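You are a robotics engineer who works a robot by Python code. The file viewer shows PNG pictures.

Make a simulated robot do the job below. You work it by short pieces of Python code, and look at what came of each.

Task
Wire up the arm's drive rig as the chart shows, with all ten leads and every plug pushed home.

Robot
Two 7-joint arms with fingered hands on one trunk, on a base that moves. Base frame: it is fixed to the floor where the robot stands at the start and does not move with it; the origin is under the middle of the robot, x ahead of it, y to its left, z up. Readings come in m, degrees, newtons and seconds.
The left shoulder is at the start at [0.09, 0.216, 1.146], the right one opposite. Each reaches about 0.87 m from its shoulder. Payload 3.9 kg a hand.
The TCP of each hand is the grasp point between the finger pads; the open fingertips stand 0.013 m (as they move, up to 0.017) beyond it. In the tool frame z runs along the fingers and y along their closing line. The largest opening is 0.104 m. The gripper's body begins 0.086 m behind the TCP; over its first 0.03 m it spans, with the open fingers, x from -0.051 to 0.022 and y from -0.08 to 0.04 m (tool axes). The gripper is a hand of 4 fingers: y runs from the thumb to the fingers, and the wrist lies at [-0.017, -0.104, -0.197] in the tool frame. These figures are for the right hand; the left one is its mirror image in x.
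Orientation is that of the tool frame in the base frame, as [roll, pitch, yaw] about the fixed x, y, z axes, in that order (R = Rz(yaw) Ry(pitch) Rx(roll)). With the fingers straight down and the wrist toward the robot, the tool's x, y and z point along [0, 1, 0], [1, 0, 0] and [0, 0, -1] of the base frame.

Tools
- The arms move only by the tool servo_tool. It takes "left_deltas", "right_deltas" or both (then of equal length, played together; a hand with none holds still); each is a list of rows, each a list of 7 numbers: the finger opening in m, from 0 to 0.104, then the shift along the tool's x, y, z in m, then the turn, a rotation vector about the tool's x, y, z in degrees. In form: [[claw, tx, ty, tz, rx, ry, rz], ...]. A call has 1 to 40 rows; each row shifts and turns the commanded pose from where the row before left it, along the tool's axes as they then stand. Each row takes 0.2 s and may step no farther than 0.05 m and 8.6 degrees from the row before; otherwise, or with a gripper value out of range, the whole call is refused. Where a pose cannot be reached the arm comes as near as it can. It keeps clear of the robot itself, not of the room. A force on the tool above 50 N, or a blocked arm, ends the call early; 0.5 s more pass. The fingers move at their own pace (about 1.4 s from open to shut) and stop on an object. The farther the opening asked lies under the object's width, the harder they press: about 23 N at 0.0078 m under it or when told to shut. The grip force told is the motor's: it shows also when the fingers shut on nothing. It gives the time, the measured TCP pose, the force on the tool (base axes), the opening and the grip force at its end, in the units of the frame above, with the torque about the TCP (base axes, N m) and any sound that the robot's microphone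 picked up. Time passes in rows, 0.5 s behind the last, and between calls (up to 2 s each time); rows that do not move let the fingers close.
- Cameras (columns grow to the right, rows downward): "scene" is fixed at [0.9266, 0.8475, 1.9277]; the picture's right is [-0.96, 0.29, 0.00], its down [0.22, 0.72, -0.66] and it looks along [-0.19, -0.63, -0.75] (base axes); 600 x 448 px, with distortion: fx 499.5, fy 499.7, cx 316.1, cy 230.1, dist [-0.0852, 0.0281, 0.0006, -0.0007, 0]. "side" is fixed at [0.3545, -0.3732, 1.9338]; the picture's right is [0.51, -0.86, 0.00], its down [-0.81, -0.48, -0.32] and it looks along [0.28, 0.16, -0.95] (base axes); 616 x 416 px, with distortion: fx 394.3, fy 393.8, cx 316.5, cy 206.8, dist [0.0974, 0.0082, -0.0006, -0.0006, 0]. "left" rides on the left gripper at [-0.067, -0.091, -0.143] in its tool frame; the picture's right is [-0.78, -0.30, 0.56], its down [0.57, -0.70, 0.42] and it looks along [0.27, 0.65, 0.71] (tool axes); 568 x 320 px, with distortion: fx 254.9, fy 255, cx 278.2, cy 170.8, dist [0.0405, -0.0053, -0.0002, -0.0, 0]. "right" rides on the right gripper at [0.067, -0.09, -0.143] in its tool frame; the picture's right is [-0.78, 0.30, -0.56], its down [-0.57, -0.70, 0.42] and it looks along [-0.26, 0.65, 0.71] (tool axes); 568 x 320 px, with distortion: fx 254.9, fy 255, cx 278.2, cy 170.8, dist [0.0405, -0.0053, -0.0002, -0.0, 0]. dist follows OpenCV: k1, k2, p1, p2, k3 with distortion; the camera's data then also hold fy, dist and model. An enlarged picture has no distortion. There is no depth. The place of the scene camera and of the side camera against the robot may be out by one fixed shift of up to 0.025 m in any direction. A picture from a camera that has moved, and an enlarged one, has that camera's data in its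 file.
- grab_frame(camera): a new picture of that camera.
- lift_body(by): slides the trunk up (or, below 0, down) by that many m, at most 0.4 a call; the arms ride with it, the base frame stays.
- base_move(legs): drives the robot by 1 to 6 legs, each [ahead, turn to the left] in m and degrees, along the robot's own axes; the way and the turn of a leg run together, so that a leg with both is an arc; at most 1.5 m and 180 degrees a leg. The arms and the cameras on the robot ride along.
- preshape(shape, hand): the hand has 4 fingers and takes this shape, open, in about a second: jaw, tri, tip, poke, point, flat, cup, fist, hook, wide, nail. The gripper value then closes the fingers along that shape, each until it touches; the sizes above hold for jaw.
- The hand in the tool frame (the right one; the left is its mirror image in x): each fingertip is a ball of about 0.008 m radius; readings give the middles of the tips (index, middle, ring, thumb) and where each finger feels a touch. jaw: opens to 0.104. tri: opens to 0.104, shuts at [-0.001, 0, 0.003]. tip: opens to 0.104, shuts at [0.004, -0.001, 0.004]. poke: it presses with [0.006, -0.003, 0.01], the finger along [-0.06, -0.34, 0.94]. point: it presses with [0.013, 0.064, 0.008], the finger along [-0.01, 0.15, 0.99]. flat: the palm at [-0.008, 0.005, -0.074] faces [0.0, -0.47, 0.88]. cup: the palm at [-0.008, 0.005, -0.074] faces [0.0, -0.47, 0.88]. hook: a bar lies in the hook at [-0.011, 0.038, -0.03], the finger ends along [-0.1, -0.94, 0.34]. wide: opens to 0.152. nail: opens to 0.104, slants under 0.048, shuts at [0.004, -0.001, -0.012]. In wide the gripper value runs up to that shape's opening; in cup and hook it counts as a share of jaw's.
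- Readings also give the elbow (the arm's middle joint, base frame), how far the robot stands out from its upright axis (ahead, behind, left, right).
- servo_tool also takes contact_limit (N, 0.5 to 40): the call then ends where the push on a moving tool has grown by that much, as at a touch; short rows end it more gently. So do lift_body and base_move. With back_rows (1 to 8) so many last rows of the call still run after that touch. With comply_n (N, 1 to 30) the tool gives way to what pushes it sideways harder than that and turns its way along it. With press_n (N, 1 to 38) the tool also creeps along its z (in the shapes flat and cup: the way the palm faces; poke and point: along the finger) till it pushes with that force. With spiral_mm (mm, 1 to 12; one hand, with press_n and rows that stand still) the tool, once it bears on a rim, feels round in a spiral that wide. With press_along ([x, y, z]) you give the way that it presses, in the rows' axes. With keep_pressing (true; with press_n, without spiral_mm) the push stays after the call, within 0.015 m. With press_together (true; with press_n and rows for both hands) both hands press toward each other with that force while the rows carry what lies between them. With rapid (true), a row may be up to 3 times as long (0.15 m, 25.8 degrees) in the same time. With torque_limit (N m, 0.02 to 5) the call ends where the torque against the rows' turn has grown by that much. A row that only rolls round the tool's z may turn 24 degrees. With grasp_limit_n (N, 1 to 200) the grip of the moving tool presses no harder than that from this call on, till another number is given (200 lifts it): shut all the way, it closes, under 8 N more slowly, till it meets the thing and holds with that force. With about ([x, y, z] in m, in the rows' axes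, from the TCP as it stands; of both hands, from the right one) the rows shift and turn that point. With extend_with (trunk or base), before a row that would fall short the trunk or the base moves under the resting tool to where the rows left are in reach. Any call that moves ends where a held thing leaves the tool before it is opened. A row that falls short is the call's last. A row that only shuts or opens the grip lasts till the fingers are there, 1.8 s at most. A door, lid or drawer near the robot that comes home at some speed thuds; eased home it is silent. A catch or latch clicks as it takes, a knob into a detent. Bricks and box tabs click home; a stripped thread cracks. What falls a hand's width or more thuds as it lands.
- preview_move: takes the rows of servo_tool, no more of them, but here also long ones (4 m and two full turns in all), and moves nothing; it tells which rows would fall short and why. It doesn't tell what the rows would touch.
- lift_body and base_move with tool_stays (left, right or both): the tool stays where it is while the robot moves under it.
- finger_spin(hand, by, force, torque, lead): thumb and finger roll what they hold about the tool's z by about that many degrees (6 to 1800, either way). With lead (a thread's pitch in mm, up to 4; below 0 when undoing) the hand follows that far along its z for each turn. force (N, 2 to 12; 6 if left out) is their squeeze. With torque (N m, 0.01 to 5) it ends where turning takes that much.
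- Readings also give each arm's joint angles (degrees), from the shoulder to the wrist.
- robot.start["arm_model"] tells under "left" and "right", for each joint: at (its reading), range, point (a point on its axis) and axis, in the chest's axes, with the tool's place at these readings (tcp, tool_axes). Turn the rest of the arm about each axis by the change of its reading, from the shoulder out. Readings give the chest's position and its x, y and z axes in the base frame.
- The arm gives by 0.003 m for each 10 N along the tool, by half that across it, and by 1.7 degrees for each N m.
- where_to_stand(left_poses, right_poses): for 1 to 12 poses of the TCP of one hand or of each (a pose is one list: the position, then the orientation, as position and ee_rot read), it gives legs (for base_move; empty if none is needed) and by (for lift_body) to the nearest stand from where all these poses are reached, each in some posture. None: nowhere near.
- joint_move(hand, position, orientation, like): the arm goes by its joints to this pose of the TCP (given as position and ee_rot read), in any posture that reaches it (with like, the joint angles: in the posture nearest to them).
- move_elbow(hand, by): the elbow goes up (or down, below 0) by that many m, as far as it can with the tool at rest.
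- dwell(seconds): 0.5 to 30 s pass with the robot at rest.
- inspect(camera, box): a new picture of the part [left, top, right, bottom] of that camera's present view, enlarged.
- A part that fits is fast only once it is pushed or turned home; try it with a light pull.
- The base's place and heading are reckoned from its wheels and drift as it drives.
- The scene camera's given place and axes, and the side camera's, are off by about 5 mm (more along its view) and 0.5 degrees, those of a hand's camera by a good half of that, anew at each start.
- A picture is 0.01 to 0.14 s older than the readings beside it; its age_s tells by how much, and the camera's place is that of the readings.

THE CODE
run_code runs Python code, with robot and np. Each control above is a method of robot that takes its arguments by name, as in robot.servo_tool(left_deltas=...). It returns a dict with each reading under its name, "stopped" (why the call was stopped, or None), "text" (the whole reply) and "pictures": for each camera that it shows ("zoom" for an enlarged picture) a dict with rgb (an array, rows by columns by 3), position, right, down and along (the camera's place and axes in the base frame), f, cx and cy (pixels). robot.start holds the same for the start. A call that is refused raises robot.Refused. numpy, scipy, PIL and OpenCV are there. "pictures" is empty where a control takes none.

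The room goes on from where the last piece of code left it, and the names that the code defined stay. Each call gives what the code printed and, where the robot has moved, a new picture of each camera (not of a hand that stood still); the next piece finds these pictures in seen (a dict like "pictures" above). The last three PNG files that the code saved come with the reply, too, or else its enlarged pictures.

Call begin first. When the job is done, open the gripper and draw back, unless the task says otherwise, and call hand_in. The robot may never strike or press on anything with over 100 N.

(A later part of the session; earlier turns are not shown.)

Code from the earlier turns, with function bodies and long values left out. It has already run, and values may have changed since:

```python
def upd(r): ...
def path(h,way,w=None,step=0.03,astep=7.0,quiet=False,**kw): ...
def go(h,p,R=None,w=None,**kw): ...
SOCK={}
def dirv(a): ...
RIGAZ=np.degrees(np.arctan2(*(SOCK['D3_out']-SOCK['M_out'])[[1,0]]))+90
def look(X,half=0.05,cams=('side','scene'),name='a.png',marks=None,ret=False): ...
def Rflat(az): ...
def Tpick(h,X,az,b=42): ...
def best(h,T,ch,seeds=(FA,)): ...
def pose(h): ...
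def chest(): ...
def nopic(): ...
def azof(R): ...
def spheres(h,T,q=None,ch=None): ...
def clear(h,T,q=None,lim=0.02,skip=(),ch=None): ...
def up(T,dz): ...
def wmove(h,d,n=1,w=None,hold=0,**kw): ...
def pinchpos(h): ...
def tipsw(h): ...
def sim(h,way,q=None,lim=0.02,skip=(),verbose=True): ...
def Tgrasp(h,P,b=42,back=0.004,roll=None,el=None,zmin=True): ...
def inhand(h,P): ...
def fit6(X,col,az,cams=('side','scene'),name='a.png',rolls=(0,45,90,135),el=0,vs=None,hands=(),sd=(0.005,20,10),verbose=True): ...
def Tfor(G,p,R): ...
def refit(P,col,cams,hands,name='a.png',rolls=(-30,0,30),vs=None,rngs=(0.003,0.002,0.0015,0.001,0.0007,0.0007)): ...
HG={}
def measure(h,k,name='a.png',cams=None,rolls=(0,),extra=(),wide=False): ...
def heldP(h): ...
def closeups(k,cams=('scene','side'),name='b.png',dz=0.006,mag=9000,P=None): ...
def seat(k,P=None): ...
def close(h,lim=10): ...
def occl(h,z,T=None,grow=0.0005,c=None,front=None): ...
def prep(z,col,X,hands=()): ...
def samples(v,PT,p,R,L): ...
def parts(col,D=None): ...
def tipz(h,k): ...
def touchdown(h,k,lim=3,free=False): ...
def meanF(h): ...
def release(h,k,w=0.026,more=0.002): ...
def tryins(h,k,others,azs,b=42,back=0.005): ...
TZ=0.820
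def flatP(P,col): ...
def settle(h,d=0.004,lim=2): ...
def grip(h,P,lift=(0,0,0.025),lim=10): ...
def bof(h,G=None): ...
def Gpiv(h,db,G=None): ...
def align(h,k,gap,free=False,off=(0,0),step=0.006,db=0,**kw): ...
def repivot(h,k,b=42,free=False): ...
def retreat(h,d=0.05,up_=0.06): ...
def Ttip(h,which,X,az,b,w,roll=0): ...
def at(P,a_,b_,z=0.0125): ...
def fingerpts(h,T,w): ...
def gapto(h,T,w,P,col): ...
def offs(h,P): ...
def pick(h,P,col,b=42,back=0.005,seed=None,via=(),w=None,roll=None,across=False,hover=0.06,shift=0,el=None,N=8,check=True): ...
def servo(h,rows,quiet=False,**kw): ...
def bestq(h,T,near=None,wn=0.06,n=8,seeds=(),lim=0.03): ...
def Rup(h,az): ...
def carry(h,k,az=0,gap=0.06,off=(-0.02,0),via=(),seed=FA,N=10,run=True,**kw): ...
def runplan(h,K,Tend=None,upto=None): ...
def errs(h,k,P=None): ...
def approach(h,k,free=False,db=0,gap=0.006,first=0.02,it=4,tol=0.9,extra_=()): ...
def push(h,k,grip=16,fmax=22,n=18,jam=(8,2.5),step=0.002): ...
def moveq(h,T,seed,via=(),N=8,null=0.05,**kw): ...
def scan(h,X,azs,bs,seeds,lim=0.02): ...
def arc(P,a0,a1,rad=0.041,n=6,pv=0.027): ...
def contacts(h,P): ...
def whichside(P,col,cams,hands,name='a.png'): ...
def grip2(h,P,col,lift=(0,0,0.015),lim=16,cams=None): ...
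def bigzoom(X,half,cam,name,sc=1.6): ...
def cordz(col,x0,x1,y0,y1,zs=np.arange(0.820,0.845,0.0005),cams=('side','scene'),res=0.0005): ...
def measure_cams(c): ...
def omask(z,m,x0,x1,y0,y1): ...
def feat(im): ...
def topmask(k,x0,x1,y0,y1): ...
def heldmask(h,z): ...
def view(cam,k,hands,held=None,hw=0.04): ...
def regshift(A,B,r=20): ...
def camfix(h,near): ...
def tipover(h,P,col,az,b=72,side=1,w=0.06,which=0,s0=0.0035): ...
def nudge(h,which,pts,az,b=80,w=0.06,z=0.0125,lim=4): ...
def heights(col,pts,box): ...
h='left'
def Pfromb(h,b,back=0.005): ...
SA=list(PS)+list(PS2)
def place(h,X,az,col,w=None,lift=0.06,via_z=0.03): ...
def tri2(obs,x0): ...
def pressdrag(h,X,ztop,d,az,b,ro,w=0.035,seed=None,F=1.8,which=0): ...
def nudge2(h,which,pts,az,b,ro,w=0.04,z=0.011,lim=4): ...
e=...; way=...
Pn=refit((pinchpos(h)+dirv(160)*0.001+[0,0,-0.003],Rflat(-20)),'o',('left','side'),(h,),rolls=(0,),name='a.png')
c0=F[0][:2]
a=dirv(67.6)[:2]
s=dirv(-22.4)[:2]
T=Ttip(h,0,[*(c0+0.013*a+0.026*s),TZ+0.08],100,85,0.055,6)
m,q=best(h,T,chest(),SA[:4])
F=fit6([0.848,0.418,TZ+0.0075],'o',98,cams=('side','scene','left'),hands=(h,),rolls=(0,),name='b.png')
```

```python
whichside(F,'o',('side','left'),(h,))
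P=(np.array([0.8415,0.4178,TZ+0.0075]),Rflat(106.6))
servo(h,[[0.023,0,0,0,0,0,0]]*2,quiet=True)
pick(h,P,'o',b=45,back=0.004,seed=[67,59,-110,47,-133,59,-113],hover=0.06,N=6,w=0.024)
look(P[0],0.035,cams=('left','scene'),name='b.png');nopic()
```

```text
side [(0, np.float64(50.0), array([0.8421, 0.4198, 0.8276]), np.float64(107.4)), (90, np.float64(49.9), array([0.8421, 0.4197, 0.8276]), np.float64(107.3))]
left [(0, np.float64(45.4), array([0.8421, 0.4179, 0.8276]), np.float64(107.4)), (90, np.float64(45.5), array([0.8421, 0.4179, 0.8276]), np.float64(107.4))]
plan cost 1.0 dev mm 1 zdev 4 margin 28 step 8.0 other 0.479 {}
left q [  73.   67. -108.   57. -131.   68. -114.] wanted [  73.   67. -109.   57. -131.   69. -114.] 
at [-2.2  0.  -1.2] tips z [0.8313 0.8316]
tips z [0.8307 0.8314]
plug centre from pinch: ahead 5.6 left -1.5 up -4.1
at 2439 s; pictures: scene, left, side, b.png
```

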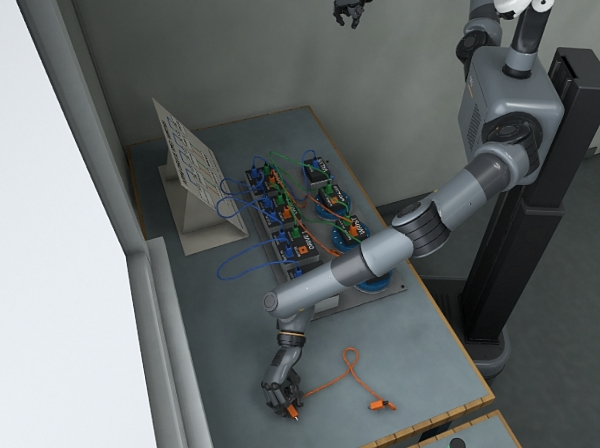

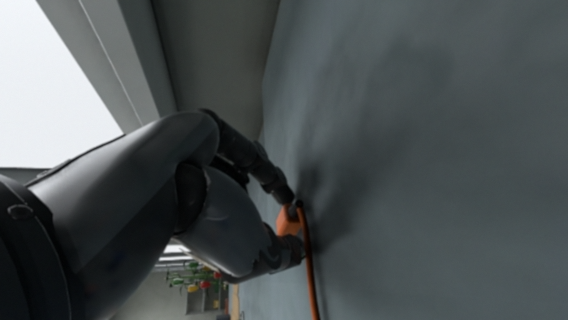

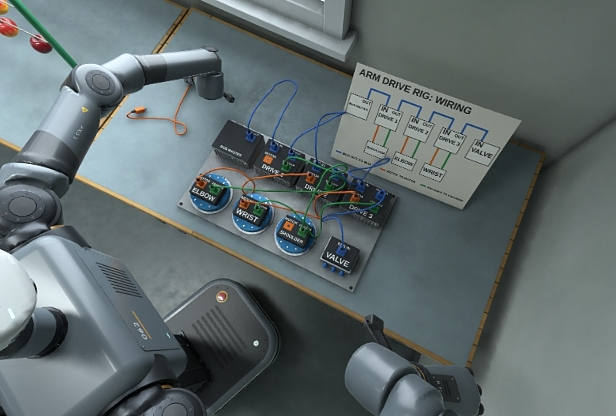

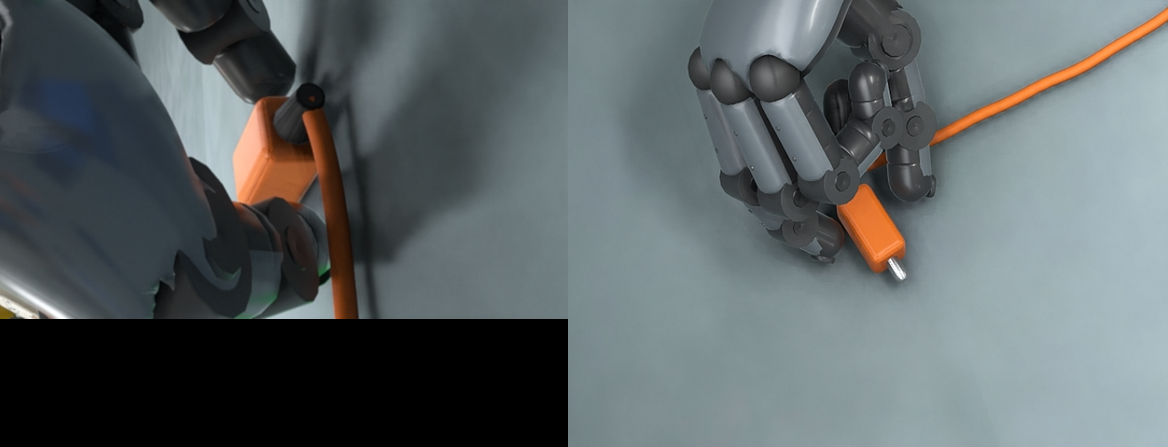

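```python
ok=grip2(h,P,'o',cams=('left','scene'))
k='D1_mot'
if ok:
    wmove(h,[-0.02,-0.02,0.12],n=8)
    print(clear(h,Tfor(HG[h],SOCK[k]+[0,0,0.016],Rup(h,RIGAZ-12)),None,0.015,skip=(k,)))
    carry(h,k,az=-12,seed=[94,37,-117,82,-107,88,33],gap=0.045,off=(-0.01,0.008),via=[(0.74,0.27,1.04),(0.68,0.12,1.02)],run=True,N=12)
    measure(h,k,wide=True)
nopic()
```

```text
left p=[0.8403, 0.4166, 0.8347] F=[0.1, -0.3, 0.1] w=0.0192 g=0.0 q=[66, 59, -108, 47, -131, 65, -112] | left_touch: [-, -, -, [-0.0038, -0.0207, 0.0136]] | stopped in row 3 (left hand): the held thing left the tool; the commanded pose is now the measured one
tips z [0.8285 0.8299] [0.39 0.24 2.2 ] plug centre from pinch: ahead 4.1 left -1.1 up -2.1
left p=[0.8408, 0.4166, 0.8349] F=[0.2, 1.1, 2.9] w=0.0109 g=11.6 q=[66, 59, -108, 47, -131, 65, -112] | left_touch: [[-0.0074, 0.009, 0.0055], -, -, [-0.001, -0.0057, 0.0023]]
contact span 14.6 (array([-0.0066,  0.0067,  0.0046]), array([-0.0023, -0.0071,  0.0026]))
o p=[0.8411 0.4182 0.842 ] az=103.1 el=-1.2 roll=6.0 ['left', 'scene'] [10.3 22.2] alts [(32, 6)]
contacts [array([-4.2, -8.7,  2.5]), array([-6. ,  6.6,  3.9])] b 44
[('drives', 'itip', 11)]
ins q [  93.   42. -115.   95. -113.   85.   35.] margin 30
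plan cost 5.9 dev mm 5 zdev 2 margin 14 step 13.0 other 0.369 {}
left q [  99.   50. -112.  104. -110.   89.   33.] wanted [  99.   49. -114.  103. -110.   88.   33.] 
D1_mot: tip dx -8.3 dy 11.3 dz 46.4 | lean x 5.9 y 3.9 twist -19.2 | b 38 ['left', 'scene'] [ 8.2 16.7] g 7.6
at 2460 s; pictures: scene, left, side, a.png
```

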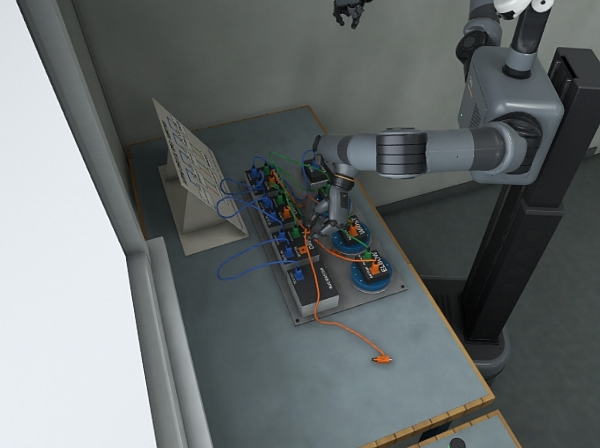

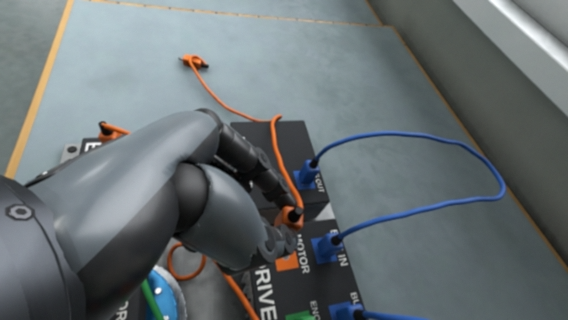

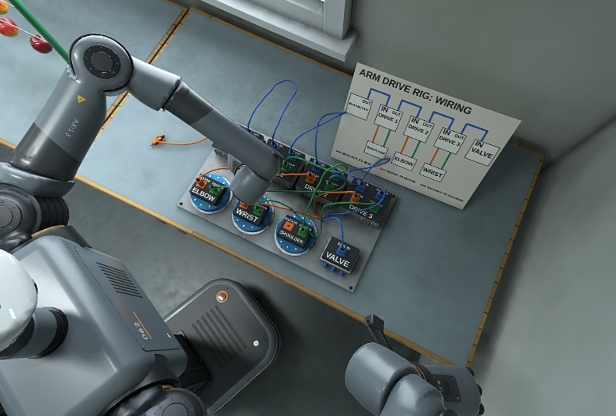

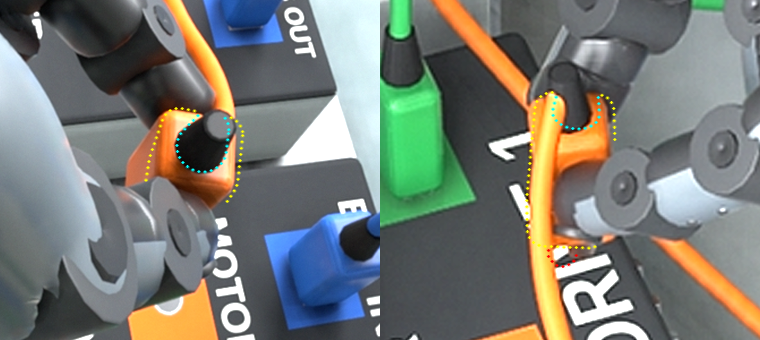

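```python
HG[h]=Gpiv(h,7)
measure(h,k,wide=True,rolls=(-15,0,15));print(contacts(h,heldP(h)));nopic()
```

```text
D1_mot: tip dx -10.6 dy 12.0 dz 46.2 | lean x -0.3 y 5.3 twist -14.9 | b 45 ['left', 'scene'] [23.6 22.5] g 7.6
[array([-4.1, -7.8,  0.8]), array([-5.7,  8.2,  1.7])]
at 2461 s; pictures: a.png
```

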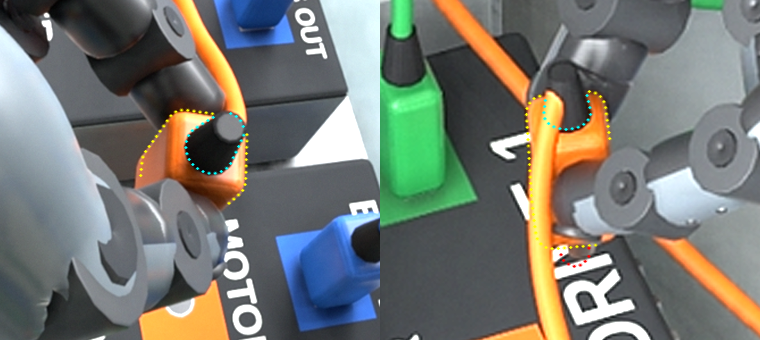

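```python
ok=approach(h,k,free=True,tol=0.8);print(ok)
if ok:touchdown(h,k)
closeups(k,('scene','left'));nopic()
```

```text
no camfix left
D1_mot: tip dx -0.8 dy -2.5 dz 20.4 | lean x -2.1 y -1.1 twist -23.2 | b 47 ['left', 'scene'] [24.3 19.9] g 7.2
D1_mot: tip dx -0.0 dy 2.3 dz 5.9 | lean x 1.2 y 0.1 twist -15.8 | b 46 ['left', 'scene'] [25.1 19.8] g 7.2
no camfix left
D1_mot: tip dx -0.3 dy 0.7 dz 6.8 | lean x 0.8 y -0.1 twist -15.9 | b 46 ['left', 'scene'] [25.1 21.3] g 7.1
True
touch: tip z 0.0 [0.8, 0.4, 1.1] stopped
at 2469 s; pictures: scene, left, side, a.png, b.png
```

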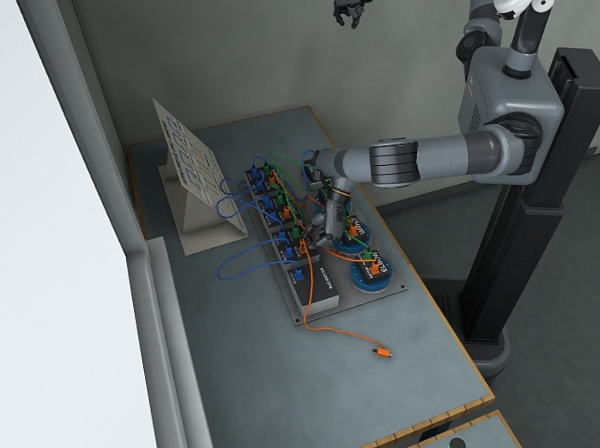

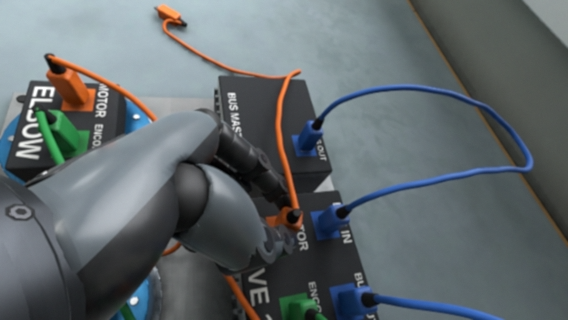

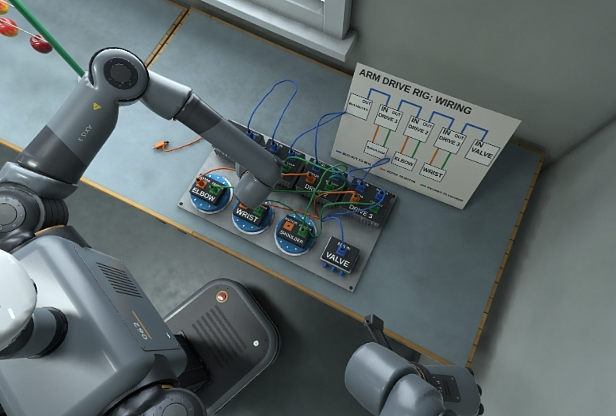

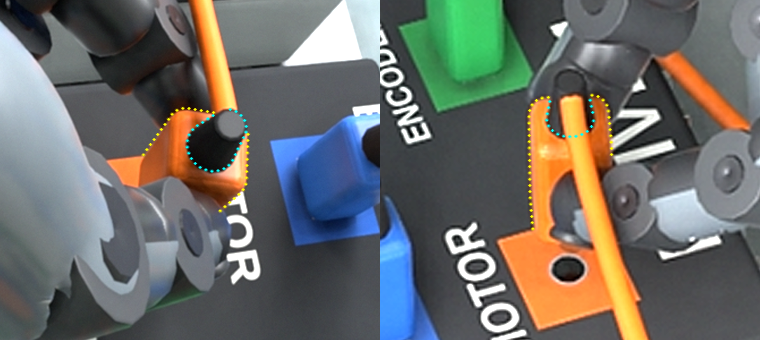

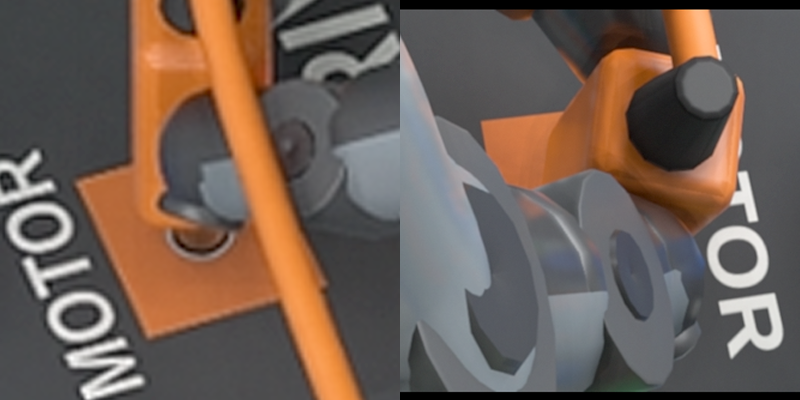

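```python
if push(h,k,jam=(7,1.2)):
    release(h,k,w=0.022,more=0.001);retreat(h,0.035,0.09)
closeups(k,('scene','left'));nopic()
```

```text
left p=[0.6958, 0.0153, 0.9001] F=[0.0, 2.5, 9.4] w=0.0061 g=16.2 q=[92, 45, -113, 98, -117, 84, 39] | left_touch: [[-0.006, 0.0074, 0.0041], -, -, [-0.0014, -0.0078, 0.0029]] | heard: snap
push 1.6mm/3.6N 2.7mm/5.5N 2.8mm/7.2N 4.3mm/10.3N 5.0mm/11.7N 8.3mm/9.3N heard: snap F [-0.31  2.18  9.27] g 16.2 
home F [ 0.31  2.05 11.03] depth 8.5
at 2486 s; pictures: scene, left, side, b.png
```

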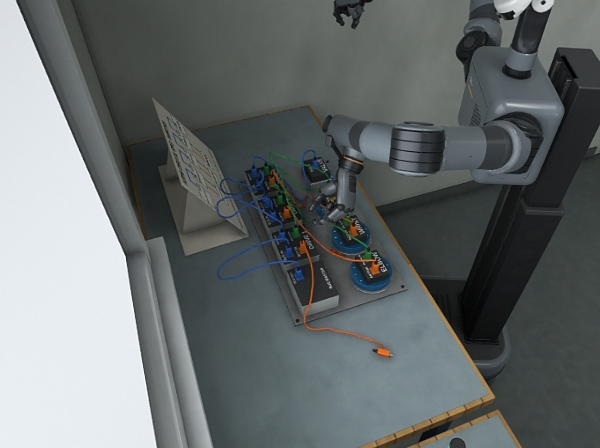

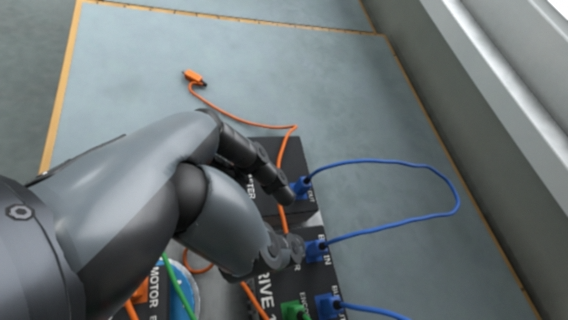

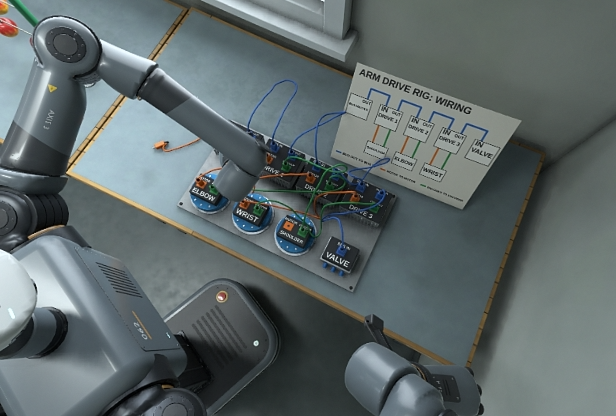

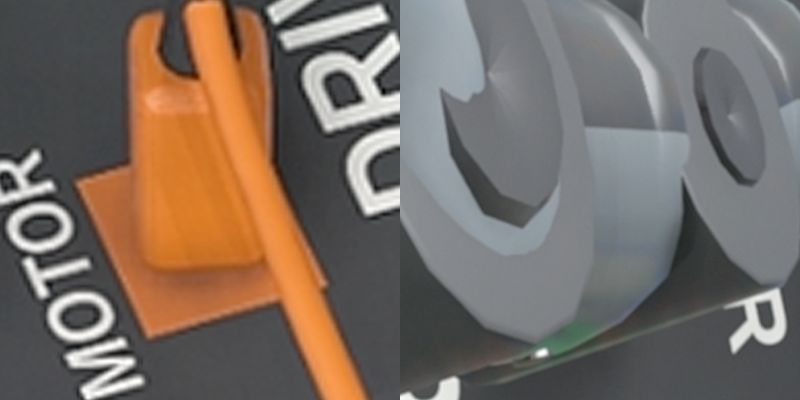

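```python
Sx=fit6([0.575,0.34,TZ+0.0075],'o',-30,cams=('side','scene'),rolls=(0,45),name='a.png',sd=(0.006,25,10))
look([0.59,0.33,0.83],0.06,cams=('side','scene','left'),name='b.png');nopic()
```

```text
o p=[0.5916 0.3405 0.828 ] az=-34.4 el=0.7 roll=11.1 ['side', 'scene'] [32.  37.8] coarse 1434 alts [(70, 11), (62, -59)]
at 2486 s; pictures: a.png, b.png
```

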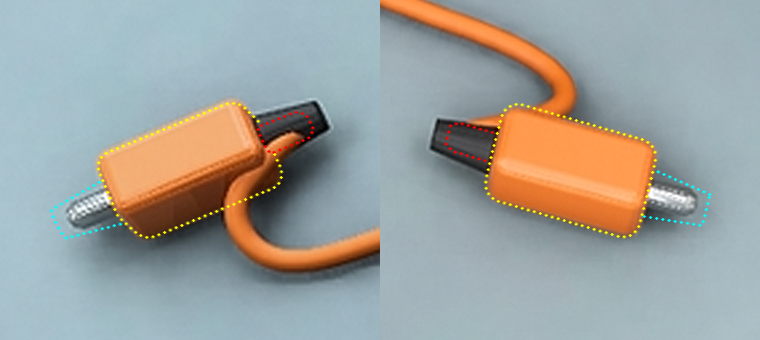

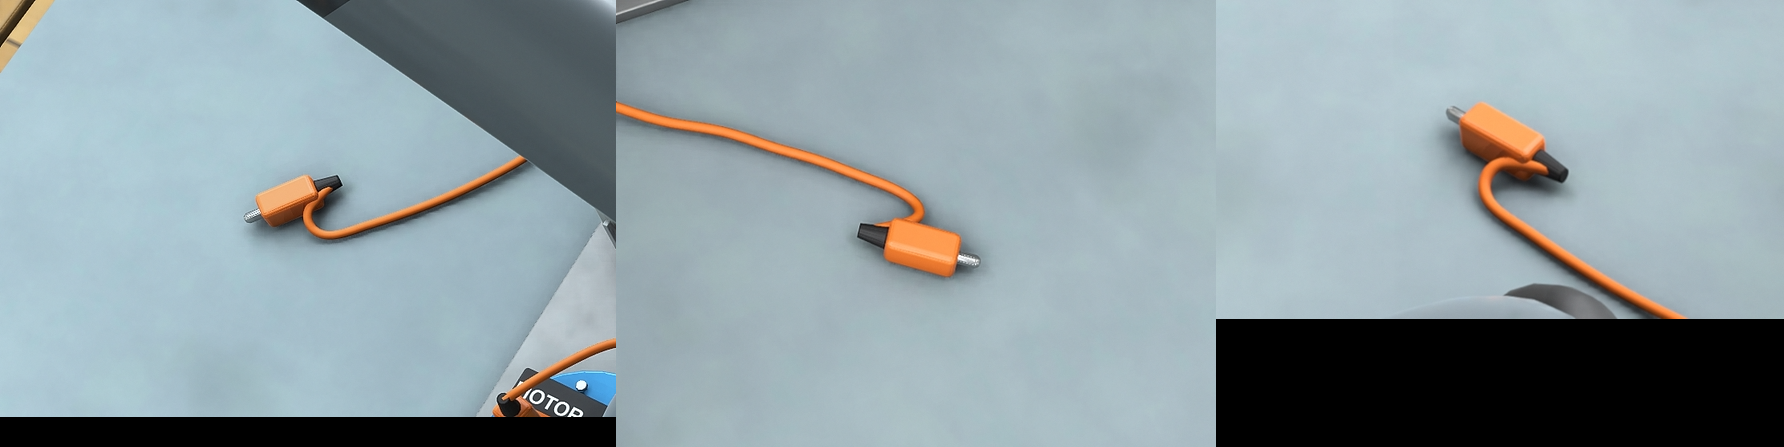

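```python
Sx=fit6([0.5916,0.3405,TZ+0.0075],'o',146,cams=('side','scene'),rolls=(0,),name=None,sd=(0.002,6,4))
P=flatP(Sx,'o')
T=Tgrasp(h,P,b=85,back=-0.009,roll=2);m,q=best(h,up(T,0.07),chest(),SA[:3]+[[35,87,-61,109,-132,75,-61]]);print(m,q.round(),clear(h,T,q,0.02))
pick(h,P,'o',b=85,back=-0.009,seed=q,hover=0.07,via=[(0.62,0.2,1.05)],N=10,w=0.023)
look(P[0],0.035,cams=('left','side'),name='b.png');nopic()
```

```text
o p=[0.5916 0.3405 0.828 ] az=146.8 el=0.3 roll=-11.6 ['side', 'scene'] [44.5 49.4] coarse 1814 alts [(94, -12)]
23.10921574640355 [  19.  110.  -50.  121. -118.   78.  -54.] []
plan cost 2.7 dev mm 5 zdev 2 margin 15 step 12.0 other 0.346 {}
left q [  47.  111.  -78.  122. -120.   78.  -54.] wanted [  16.  110.  -47.  121. -118.   78.  -54.] 
at [-0.2  1.8  1. ] tips z [0.8282 0.8302]
tips z [0.8294 0.8306]
plug centre from pinch: ahead -8.9 left -0.0 up -2.8
at 2505 s; pictures: scene, left, side, b.png
```

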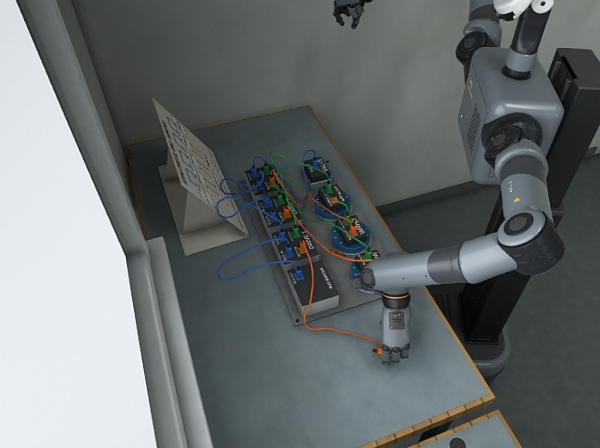

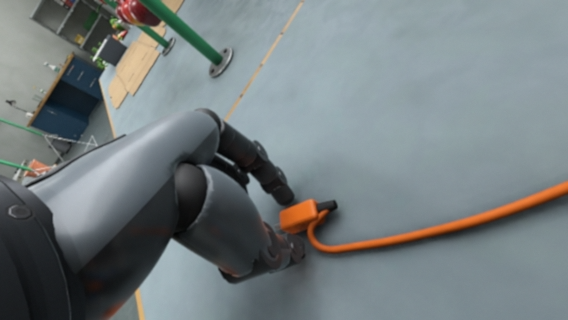

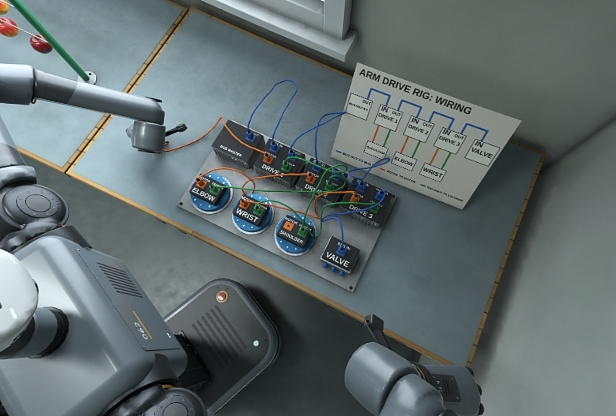

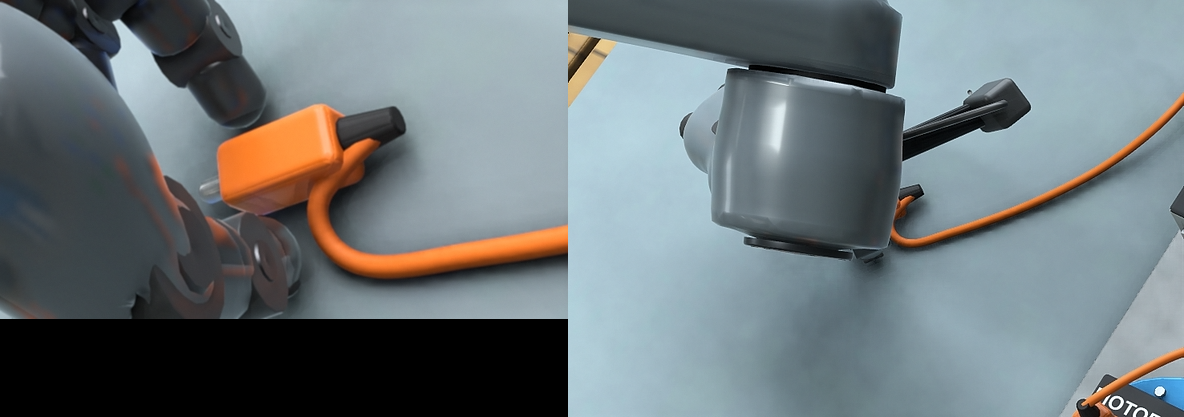

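```python
ok=grip2(h,P,'o',cams=('left',))
if ok:
    A=SOCK['D1_mot']+[0,0,0.042];u=dirv(104)
    T=Tpick(h,A+u*0.41+[0,0,-0.01],120,85);q,m,e,w=sim(h,[T,Tpick(h,A+u*0.50,115,85)])
    go(h,*T,step=0.008,astep=3,quiet=True)
    r=go(h,*Tpick(h,A+u*0.485,115,85),step=0.004,contact_limit=1.5,quiet=True);print(np.linalg.norm(pinchpos(h)-A),bool(r.get('stopped')),meanF(h))
look(pinchpos(h)-u*0.05,0.06,cams=('left','side','scene'),name='b.png');nopic()
```

```text
tips z [0.8302 0.8312] [0.08 0.84 3.12] plug centre from pinch: ahead -9.3 left 1.5 up -3.4
left p=[0.5812, 0.3511, 0.8347] F=[0.4, 2.1, 4.0] w=0.0104 g=12.0 q=[42, 100, -81, 115, -127, 75, -47] | left_touch: [[-0.0081, 0.009, 0.0072], -, -, [-0.0005, -0.0072, 0.0017]]
contact span 15.3 (array([-0.0062,  0.0072,  0.0046]), array([-0.0023, -0.0074,  0.0022]))
o p=[0.5914 0.3415 0.8406] az=138.4 el=0.9 roll=1.8 ['left'] [34.2] alts [(34, 2)]
contacts [array([ 9.5, -6.1,  2.8]), array([8.5, 8.8, 4.2])] b 86
sim margin 14 err 0.0 q [  27  133  -79  115 -129   28  -82] {}
0.485065195452037 False [-0.12 -0.01 -0.38]
at 2520 s; pictures: scene, left, side, a.png, b.png
```

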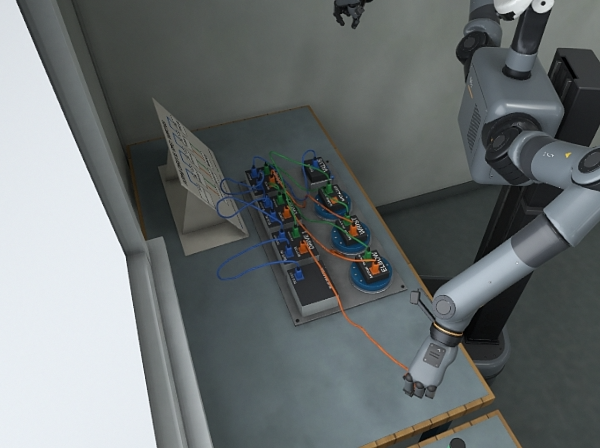

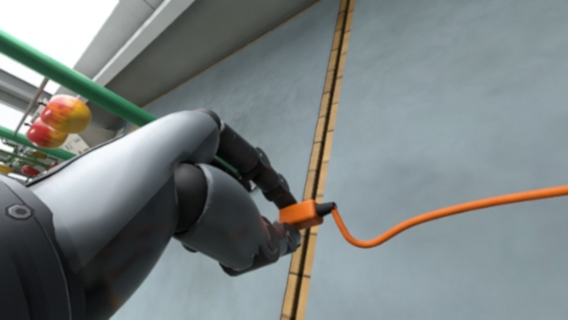

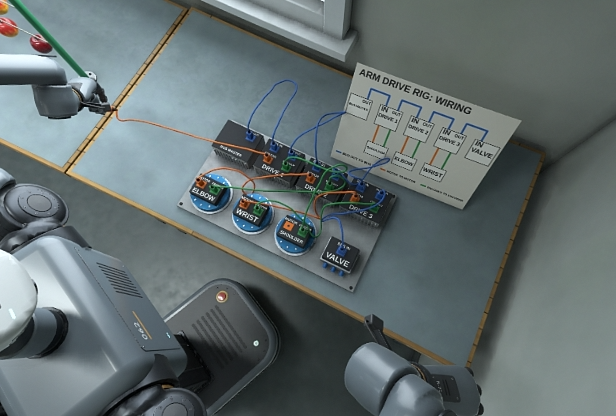

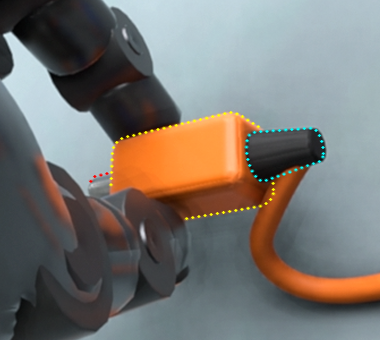

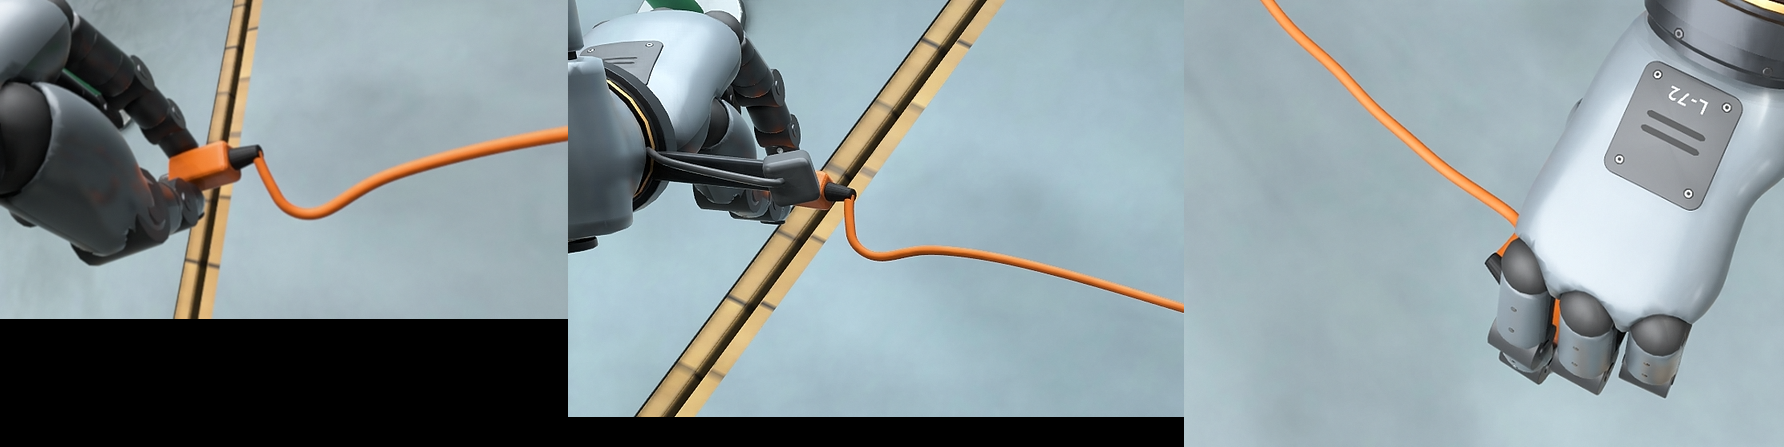

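```python
r=wmove(h,u*0.014,n=7,contact_limit=1.2);print(bool(r.get('stopped')),meanF(h))
Pn=refit(heldP(h),'o',('left',),(h,),rolls=(0,),name=None);HG[h]=inhand(h,Pn)
for az in (100,112,125):
    T=Tgrasp(h,(np.array([0.66,0.425,TZ+0.0075]),Rflat(az)),b=45,back=0.004,roll=2);m,q=best(h,T,chest(),SA[:4]);print(az,round(m),q.round(),clear(h,T,q,0.025))
P=place(h,[0.66,0.425],118,'o',via_z=0.05,lift=0.07)
Sx=fit6(np.r_[P[0][:2],TZ+0.0075],'o',112,cams=('side','scene','left'),hands=(h,),rolls=(0,),name='a.png');nopic()
```

```text
False [-0.12 -0.01 -0.38]
o p=[0.5852 0.4899 0.9181] az=106.7 el=0.9 roll=1.3 ['left'] [25.5] alts [(26, 1)]
100 10 [  54.   89.  -97.  103. -154.   81.  -93.] [('table', 'iPIP', 25)]
112 21 [  60.   83. -102.   95. -143.   85.  -91.] [('table', 'iPIP', 25)]
125 27 [  63.   78. -105.   84. -131.   88.  -89.] [('table', 'iPIP', 25)]
sim margin 20 err 0.0 q [  34  105  -76  103 -135   52  -68] {}
placed p=[0.6599 0.4245 0.8269] az=118.5 el=-0.0 roll=-0.1 True
o p=[0.6604 0.4238 0.8268] az=118.8 el=0.0 roll=-1.0 ['side', 'scene', 'left'] [24.9 37.8 41.7] coarse 2396 alts [(104, -1)]
at 2531 s; pictures: scene, left, side, a.png
```

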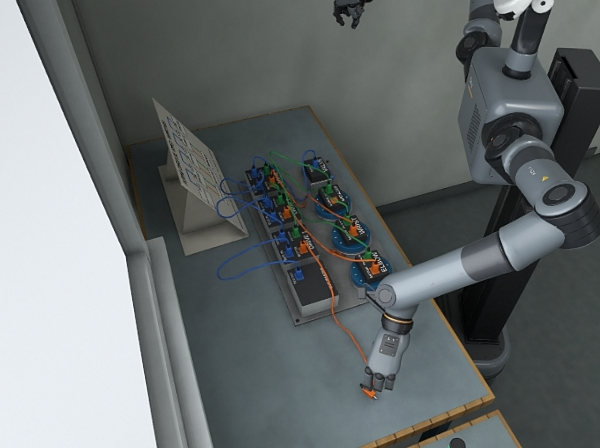

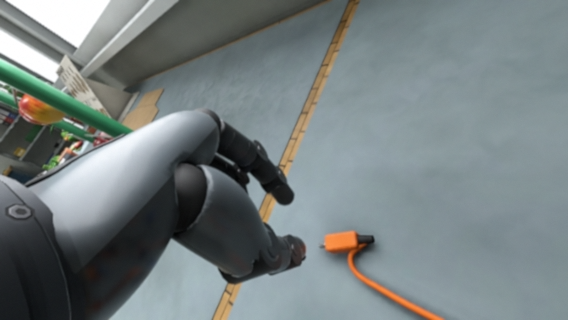

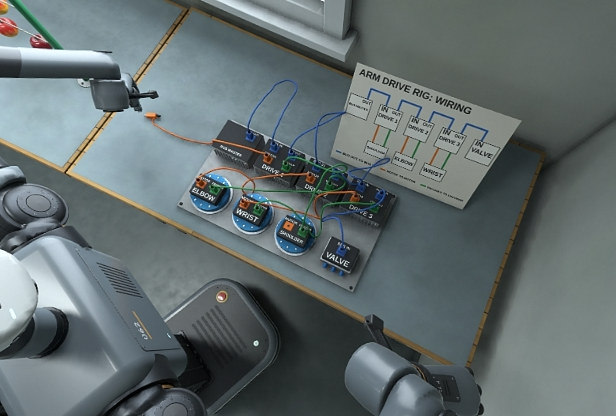

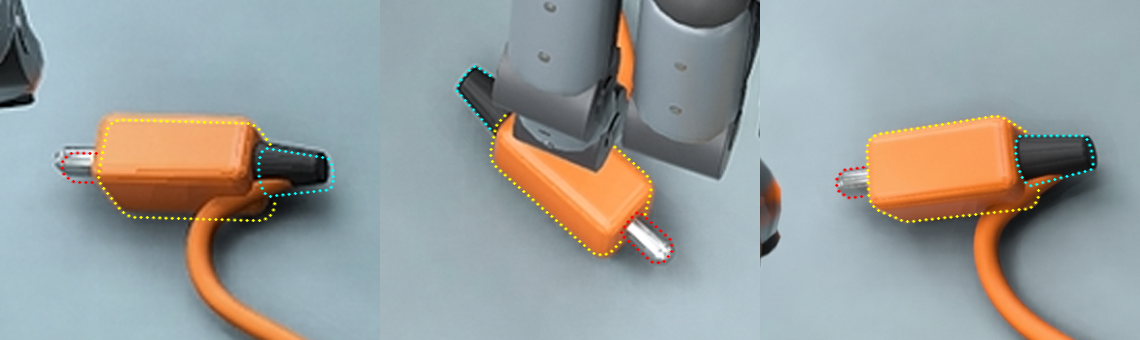

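```python
P=flatP(Sx,'o')
pick(h,P,'o',b=46,back=-0.012,seed=[60,83,-102,95,-143,85,-91],hover=0.06,N=6,w=0.024)
a=dirv(azof(P[1]));wmove(h,-a*0.016+[0,0,0.0003],n=8,hold=2);print(tipsw(h)[:,2],meanF(h),offs(h,P))
P2=refit(P,'o',('left','scene','side'),(h,),rolls=(0,),name='a.png');print(offs(h,P2))
look(P[0],0.035,cams=('left','scene','side'),name='b.png');nopic()
```

```text
plan cost 0.5 dev mm 1 zdev 1 margin 25 step 7.0 other 0.495 {}
left q [  58.   93.  -92.  100. -139.   90.  -96.] wanted [  60.   93.  -94.  100. -138.   90.  -96.] 
at [ 0.7  2.5 -0.1] tips z [0.8308 0.831 ]
tips z [0.8305 0.831 ]
plug centre from pinch: ahead -11.9 left -0.6 up -3.2
[0.8318 0.8311] [-0.27  0.59  0.95] plug centre from pinch: ahead 3.5 left 1.8 up -4.5
o p=[0.6638 0.4217 0.8262] az=113.4 el=-5.2 roll=-1.5 ['left', 'scene', 'side'] [ 6.2  2.8 -1.5] alts [(7, -1)]
plug centre from pinch: ahead 0.6 left -0.0 up -5.9
at 2545 s; pictures: scene, left, side, a.png, b.png
```

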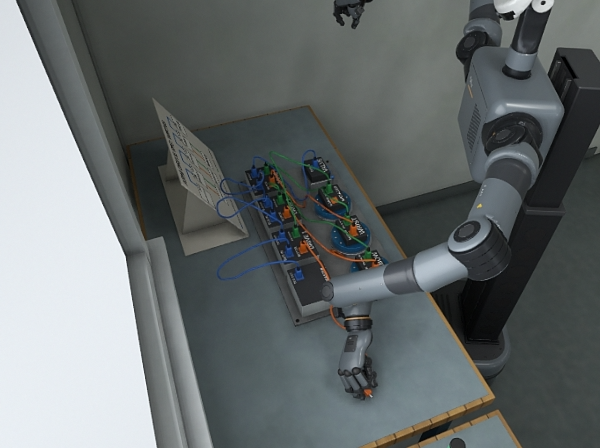

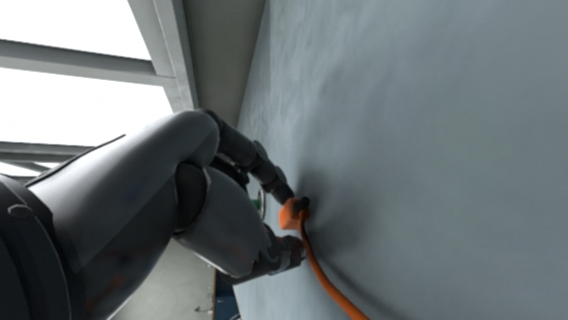

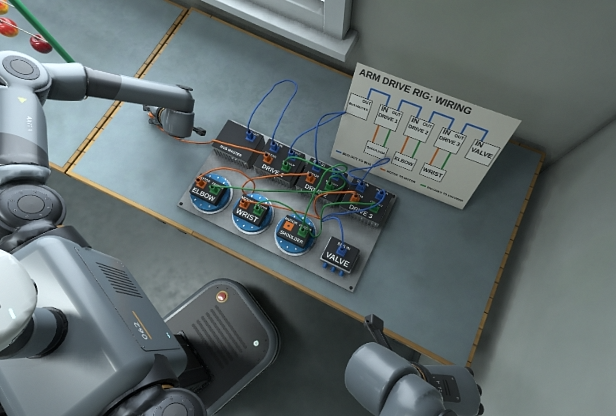

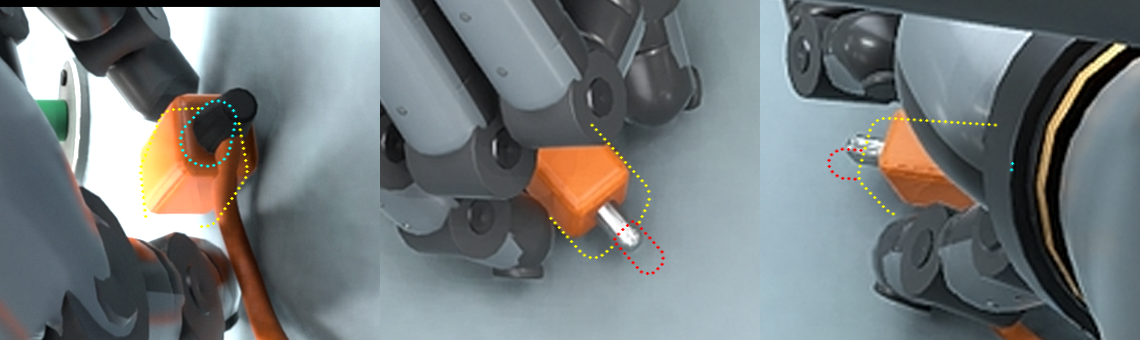

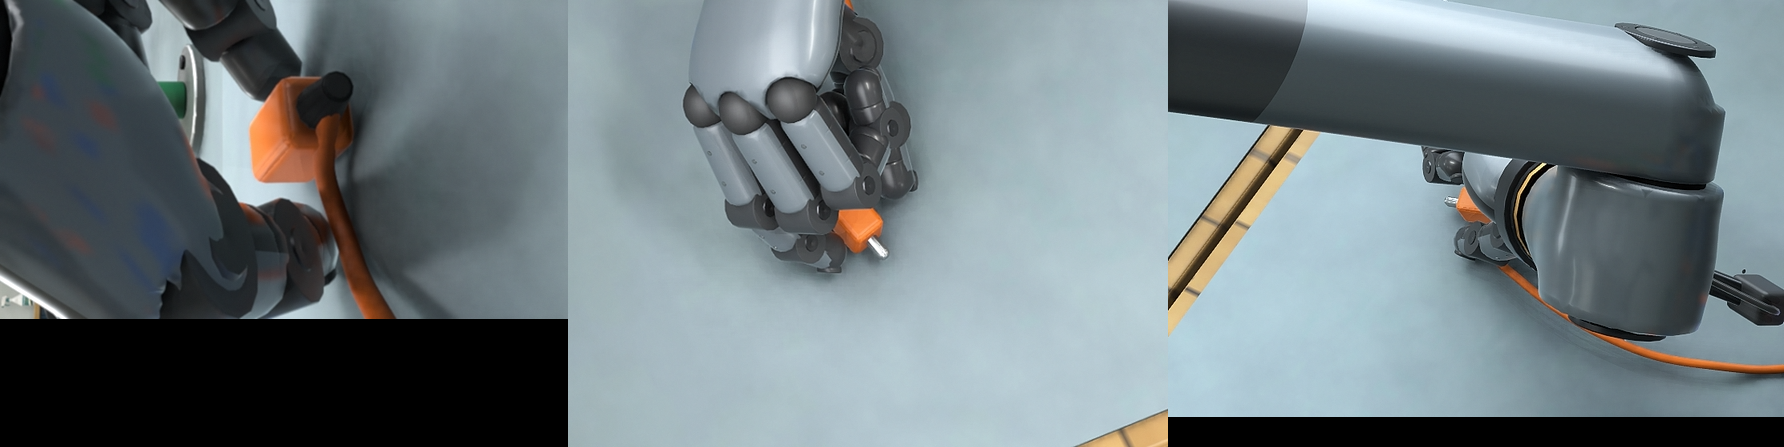

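```python
P2=fit6(P[0]-a*0.010+dirv(28)*0.003,'o',112,cams=('left','scene','side'),hands=(h,),rolls=(0,),name='a.png',sd=(0.002,6,3));print(offs(h,P2))
for X in ([0.66,0.48],[0.63,0.475]):
    T=Tgrasp(h,(np.r_[X,TZ+0.0075],Rflat(116)),b=46,back=0.004,roll=2);m,q=best(h,T,chest(),SA[:4]);Pp,rr,nm=spheres(h,T,q,None)
    print(X,round(m),np.linalg.norm(np.r_[X,TZ+0.0075]-A),'pole',(np.hypot(Pp[:,0]-0.663,Pp[:,1]-0.68)-rr).min())
nopic()
```

```text
o p=[0.6666 0.4179 0.8265] az=111.1 el=-0.4 roll=-1.1 ['left', 'scene', 'side'] [33.   7.  10.1] coarse 729 alts [(50, -1)]
plug centre from pinch: ahead -4.5 left -1.3 up -5.7
[0.66, 0.48] 22 0.4781957729124957 pole 0.18498228161706862
[0.63, 0.475] 20 0.47691986403731385 pole 0.19029108687409035
at 2545 s; pictures: a.png
```

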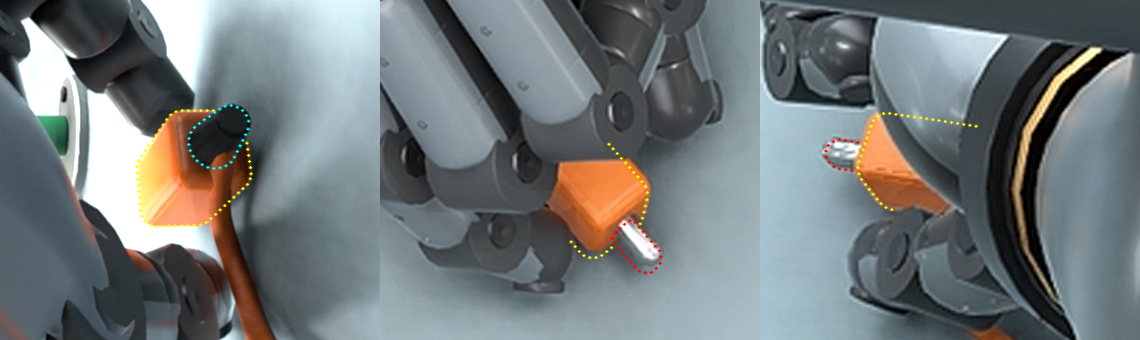

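```python
wmove(h,a*0.002+dirv(28)*0.001,n=2,hold=1)
P2=flatP(P2,'o')
ok=grip2(h,P2,'o',cams=('left','scene'),lift=(0,0,0.008))
if ok:
    d=np.r_[0.655,0.482,0]-np.r_[heldP(h)[0][:2],0]
    r=wmove(h,d,n=18,contact_limit=1.5);print(bool(r.get('stopped')),meanF(h),heldP(h)[0],np.linalg.norm(heldP(h)[0]-A))
look(heldP(h)[0]-a*0.015,0.04,cams=('left','scene','side'),name='b.png');nopic()
```

```text
tips z [0.8288 0.8309] [0.03 0.17 2.38] plug centre from pinch: ahead -5.9 left -1.3 up -1.6
left p=[0.6619, 0.4253, 0.8342] F=[1.0, 0.4, 2.2] w=0.0168 g=11.7 q=[54, 83, -92, 90, -140, 88, -92] | left_touch: [[-0.007, 0.0101, 0.0056], -, -, [-0.0025, -0.0051, 0.0005]]
contact span 15.4 (array([-0.0058,  0.0091,  0.0042]), array([-0.0025, -0.0057,  0.0014]))
o p=[0.6666 0.4185 0.8355] az=109.4 el=1.2 roll=4.6 ['left', 'scene'] [26.9  6.6] alts [(33, 5)]
contacts [array([ 6. , -9.3,  3.3]), array([3.7, 6. , 4.2])] b 48
False [-0.18 -0.08 -0.09] [0.6534 0.4836 0.834 ] 0.4811157247257
at 2558 s; pictures: scene, left, side, a.png, b.png
```

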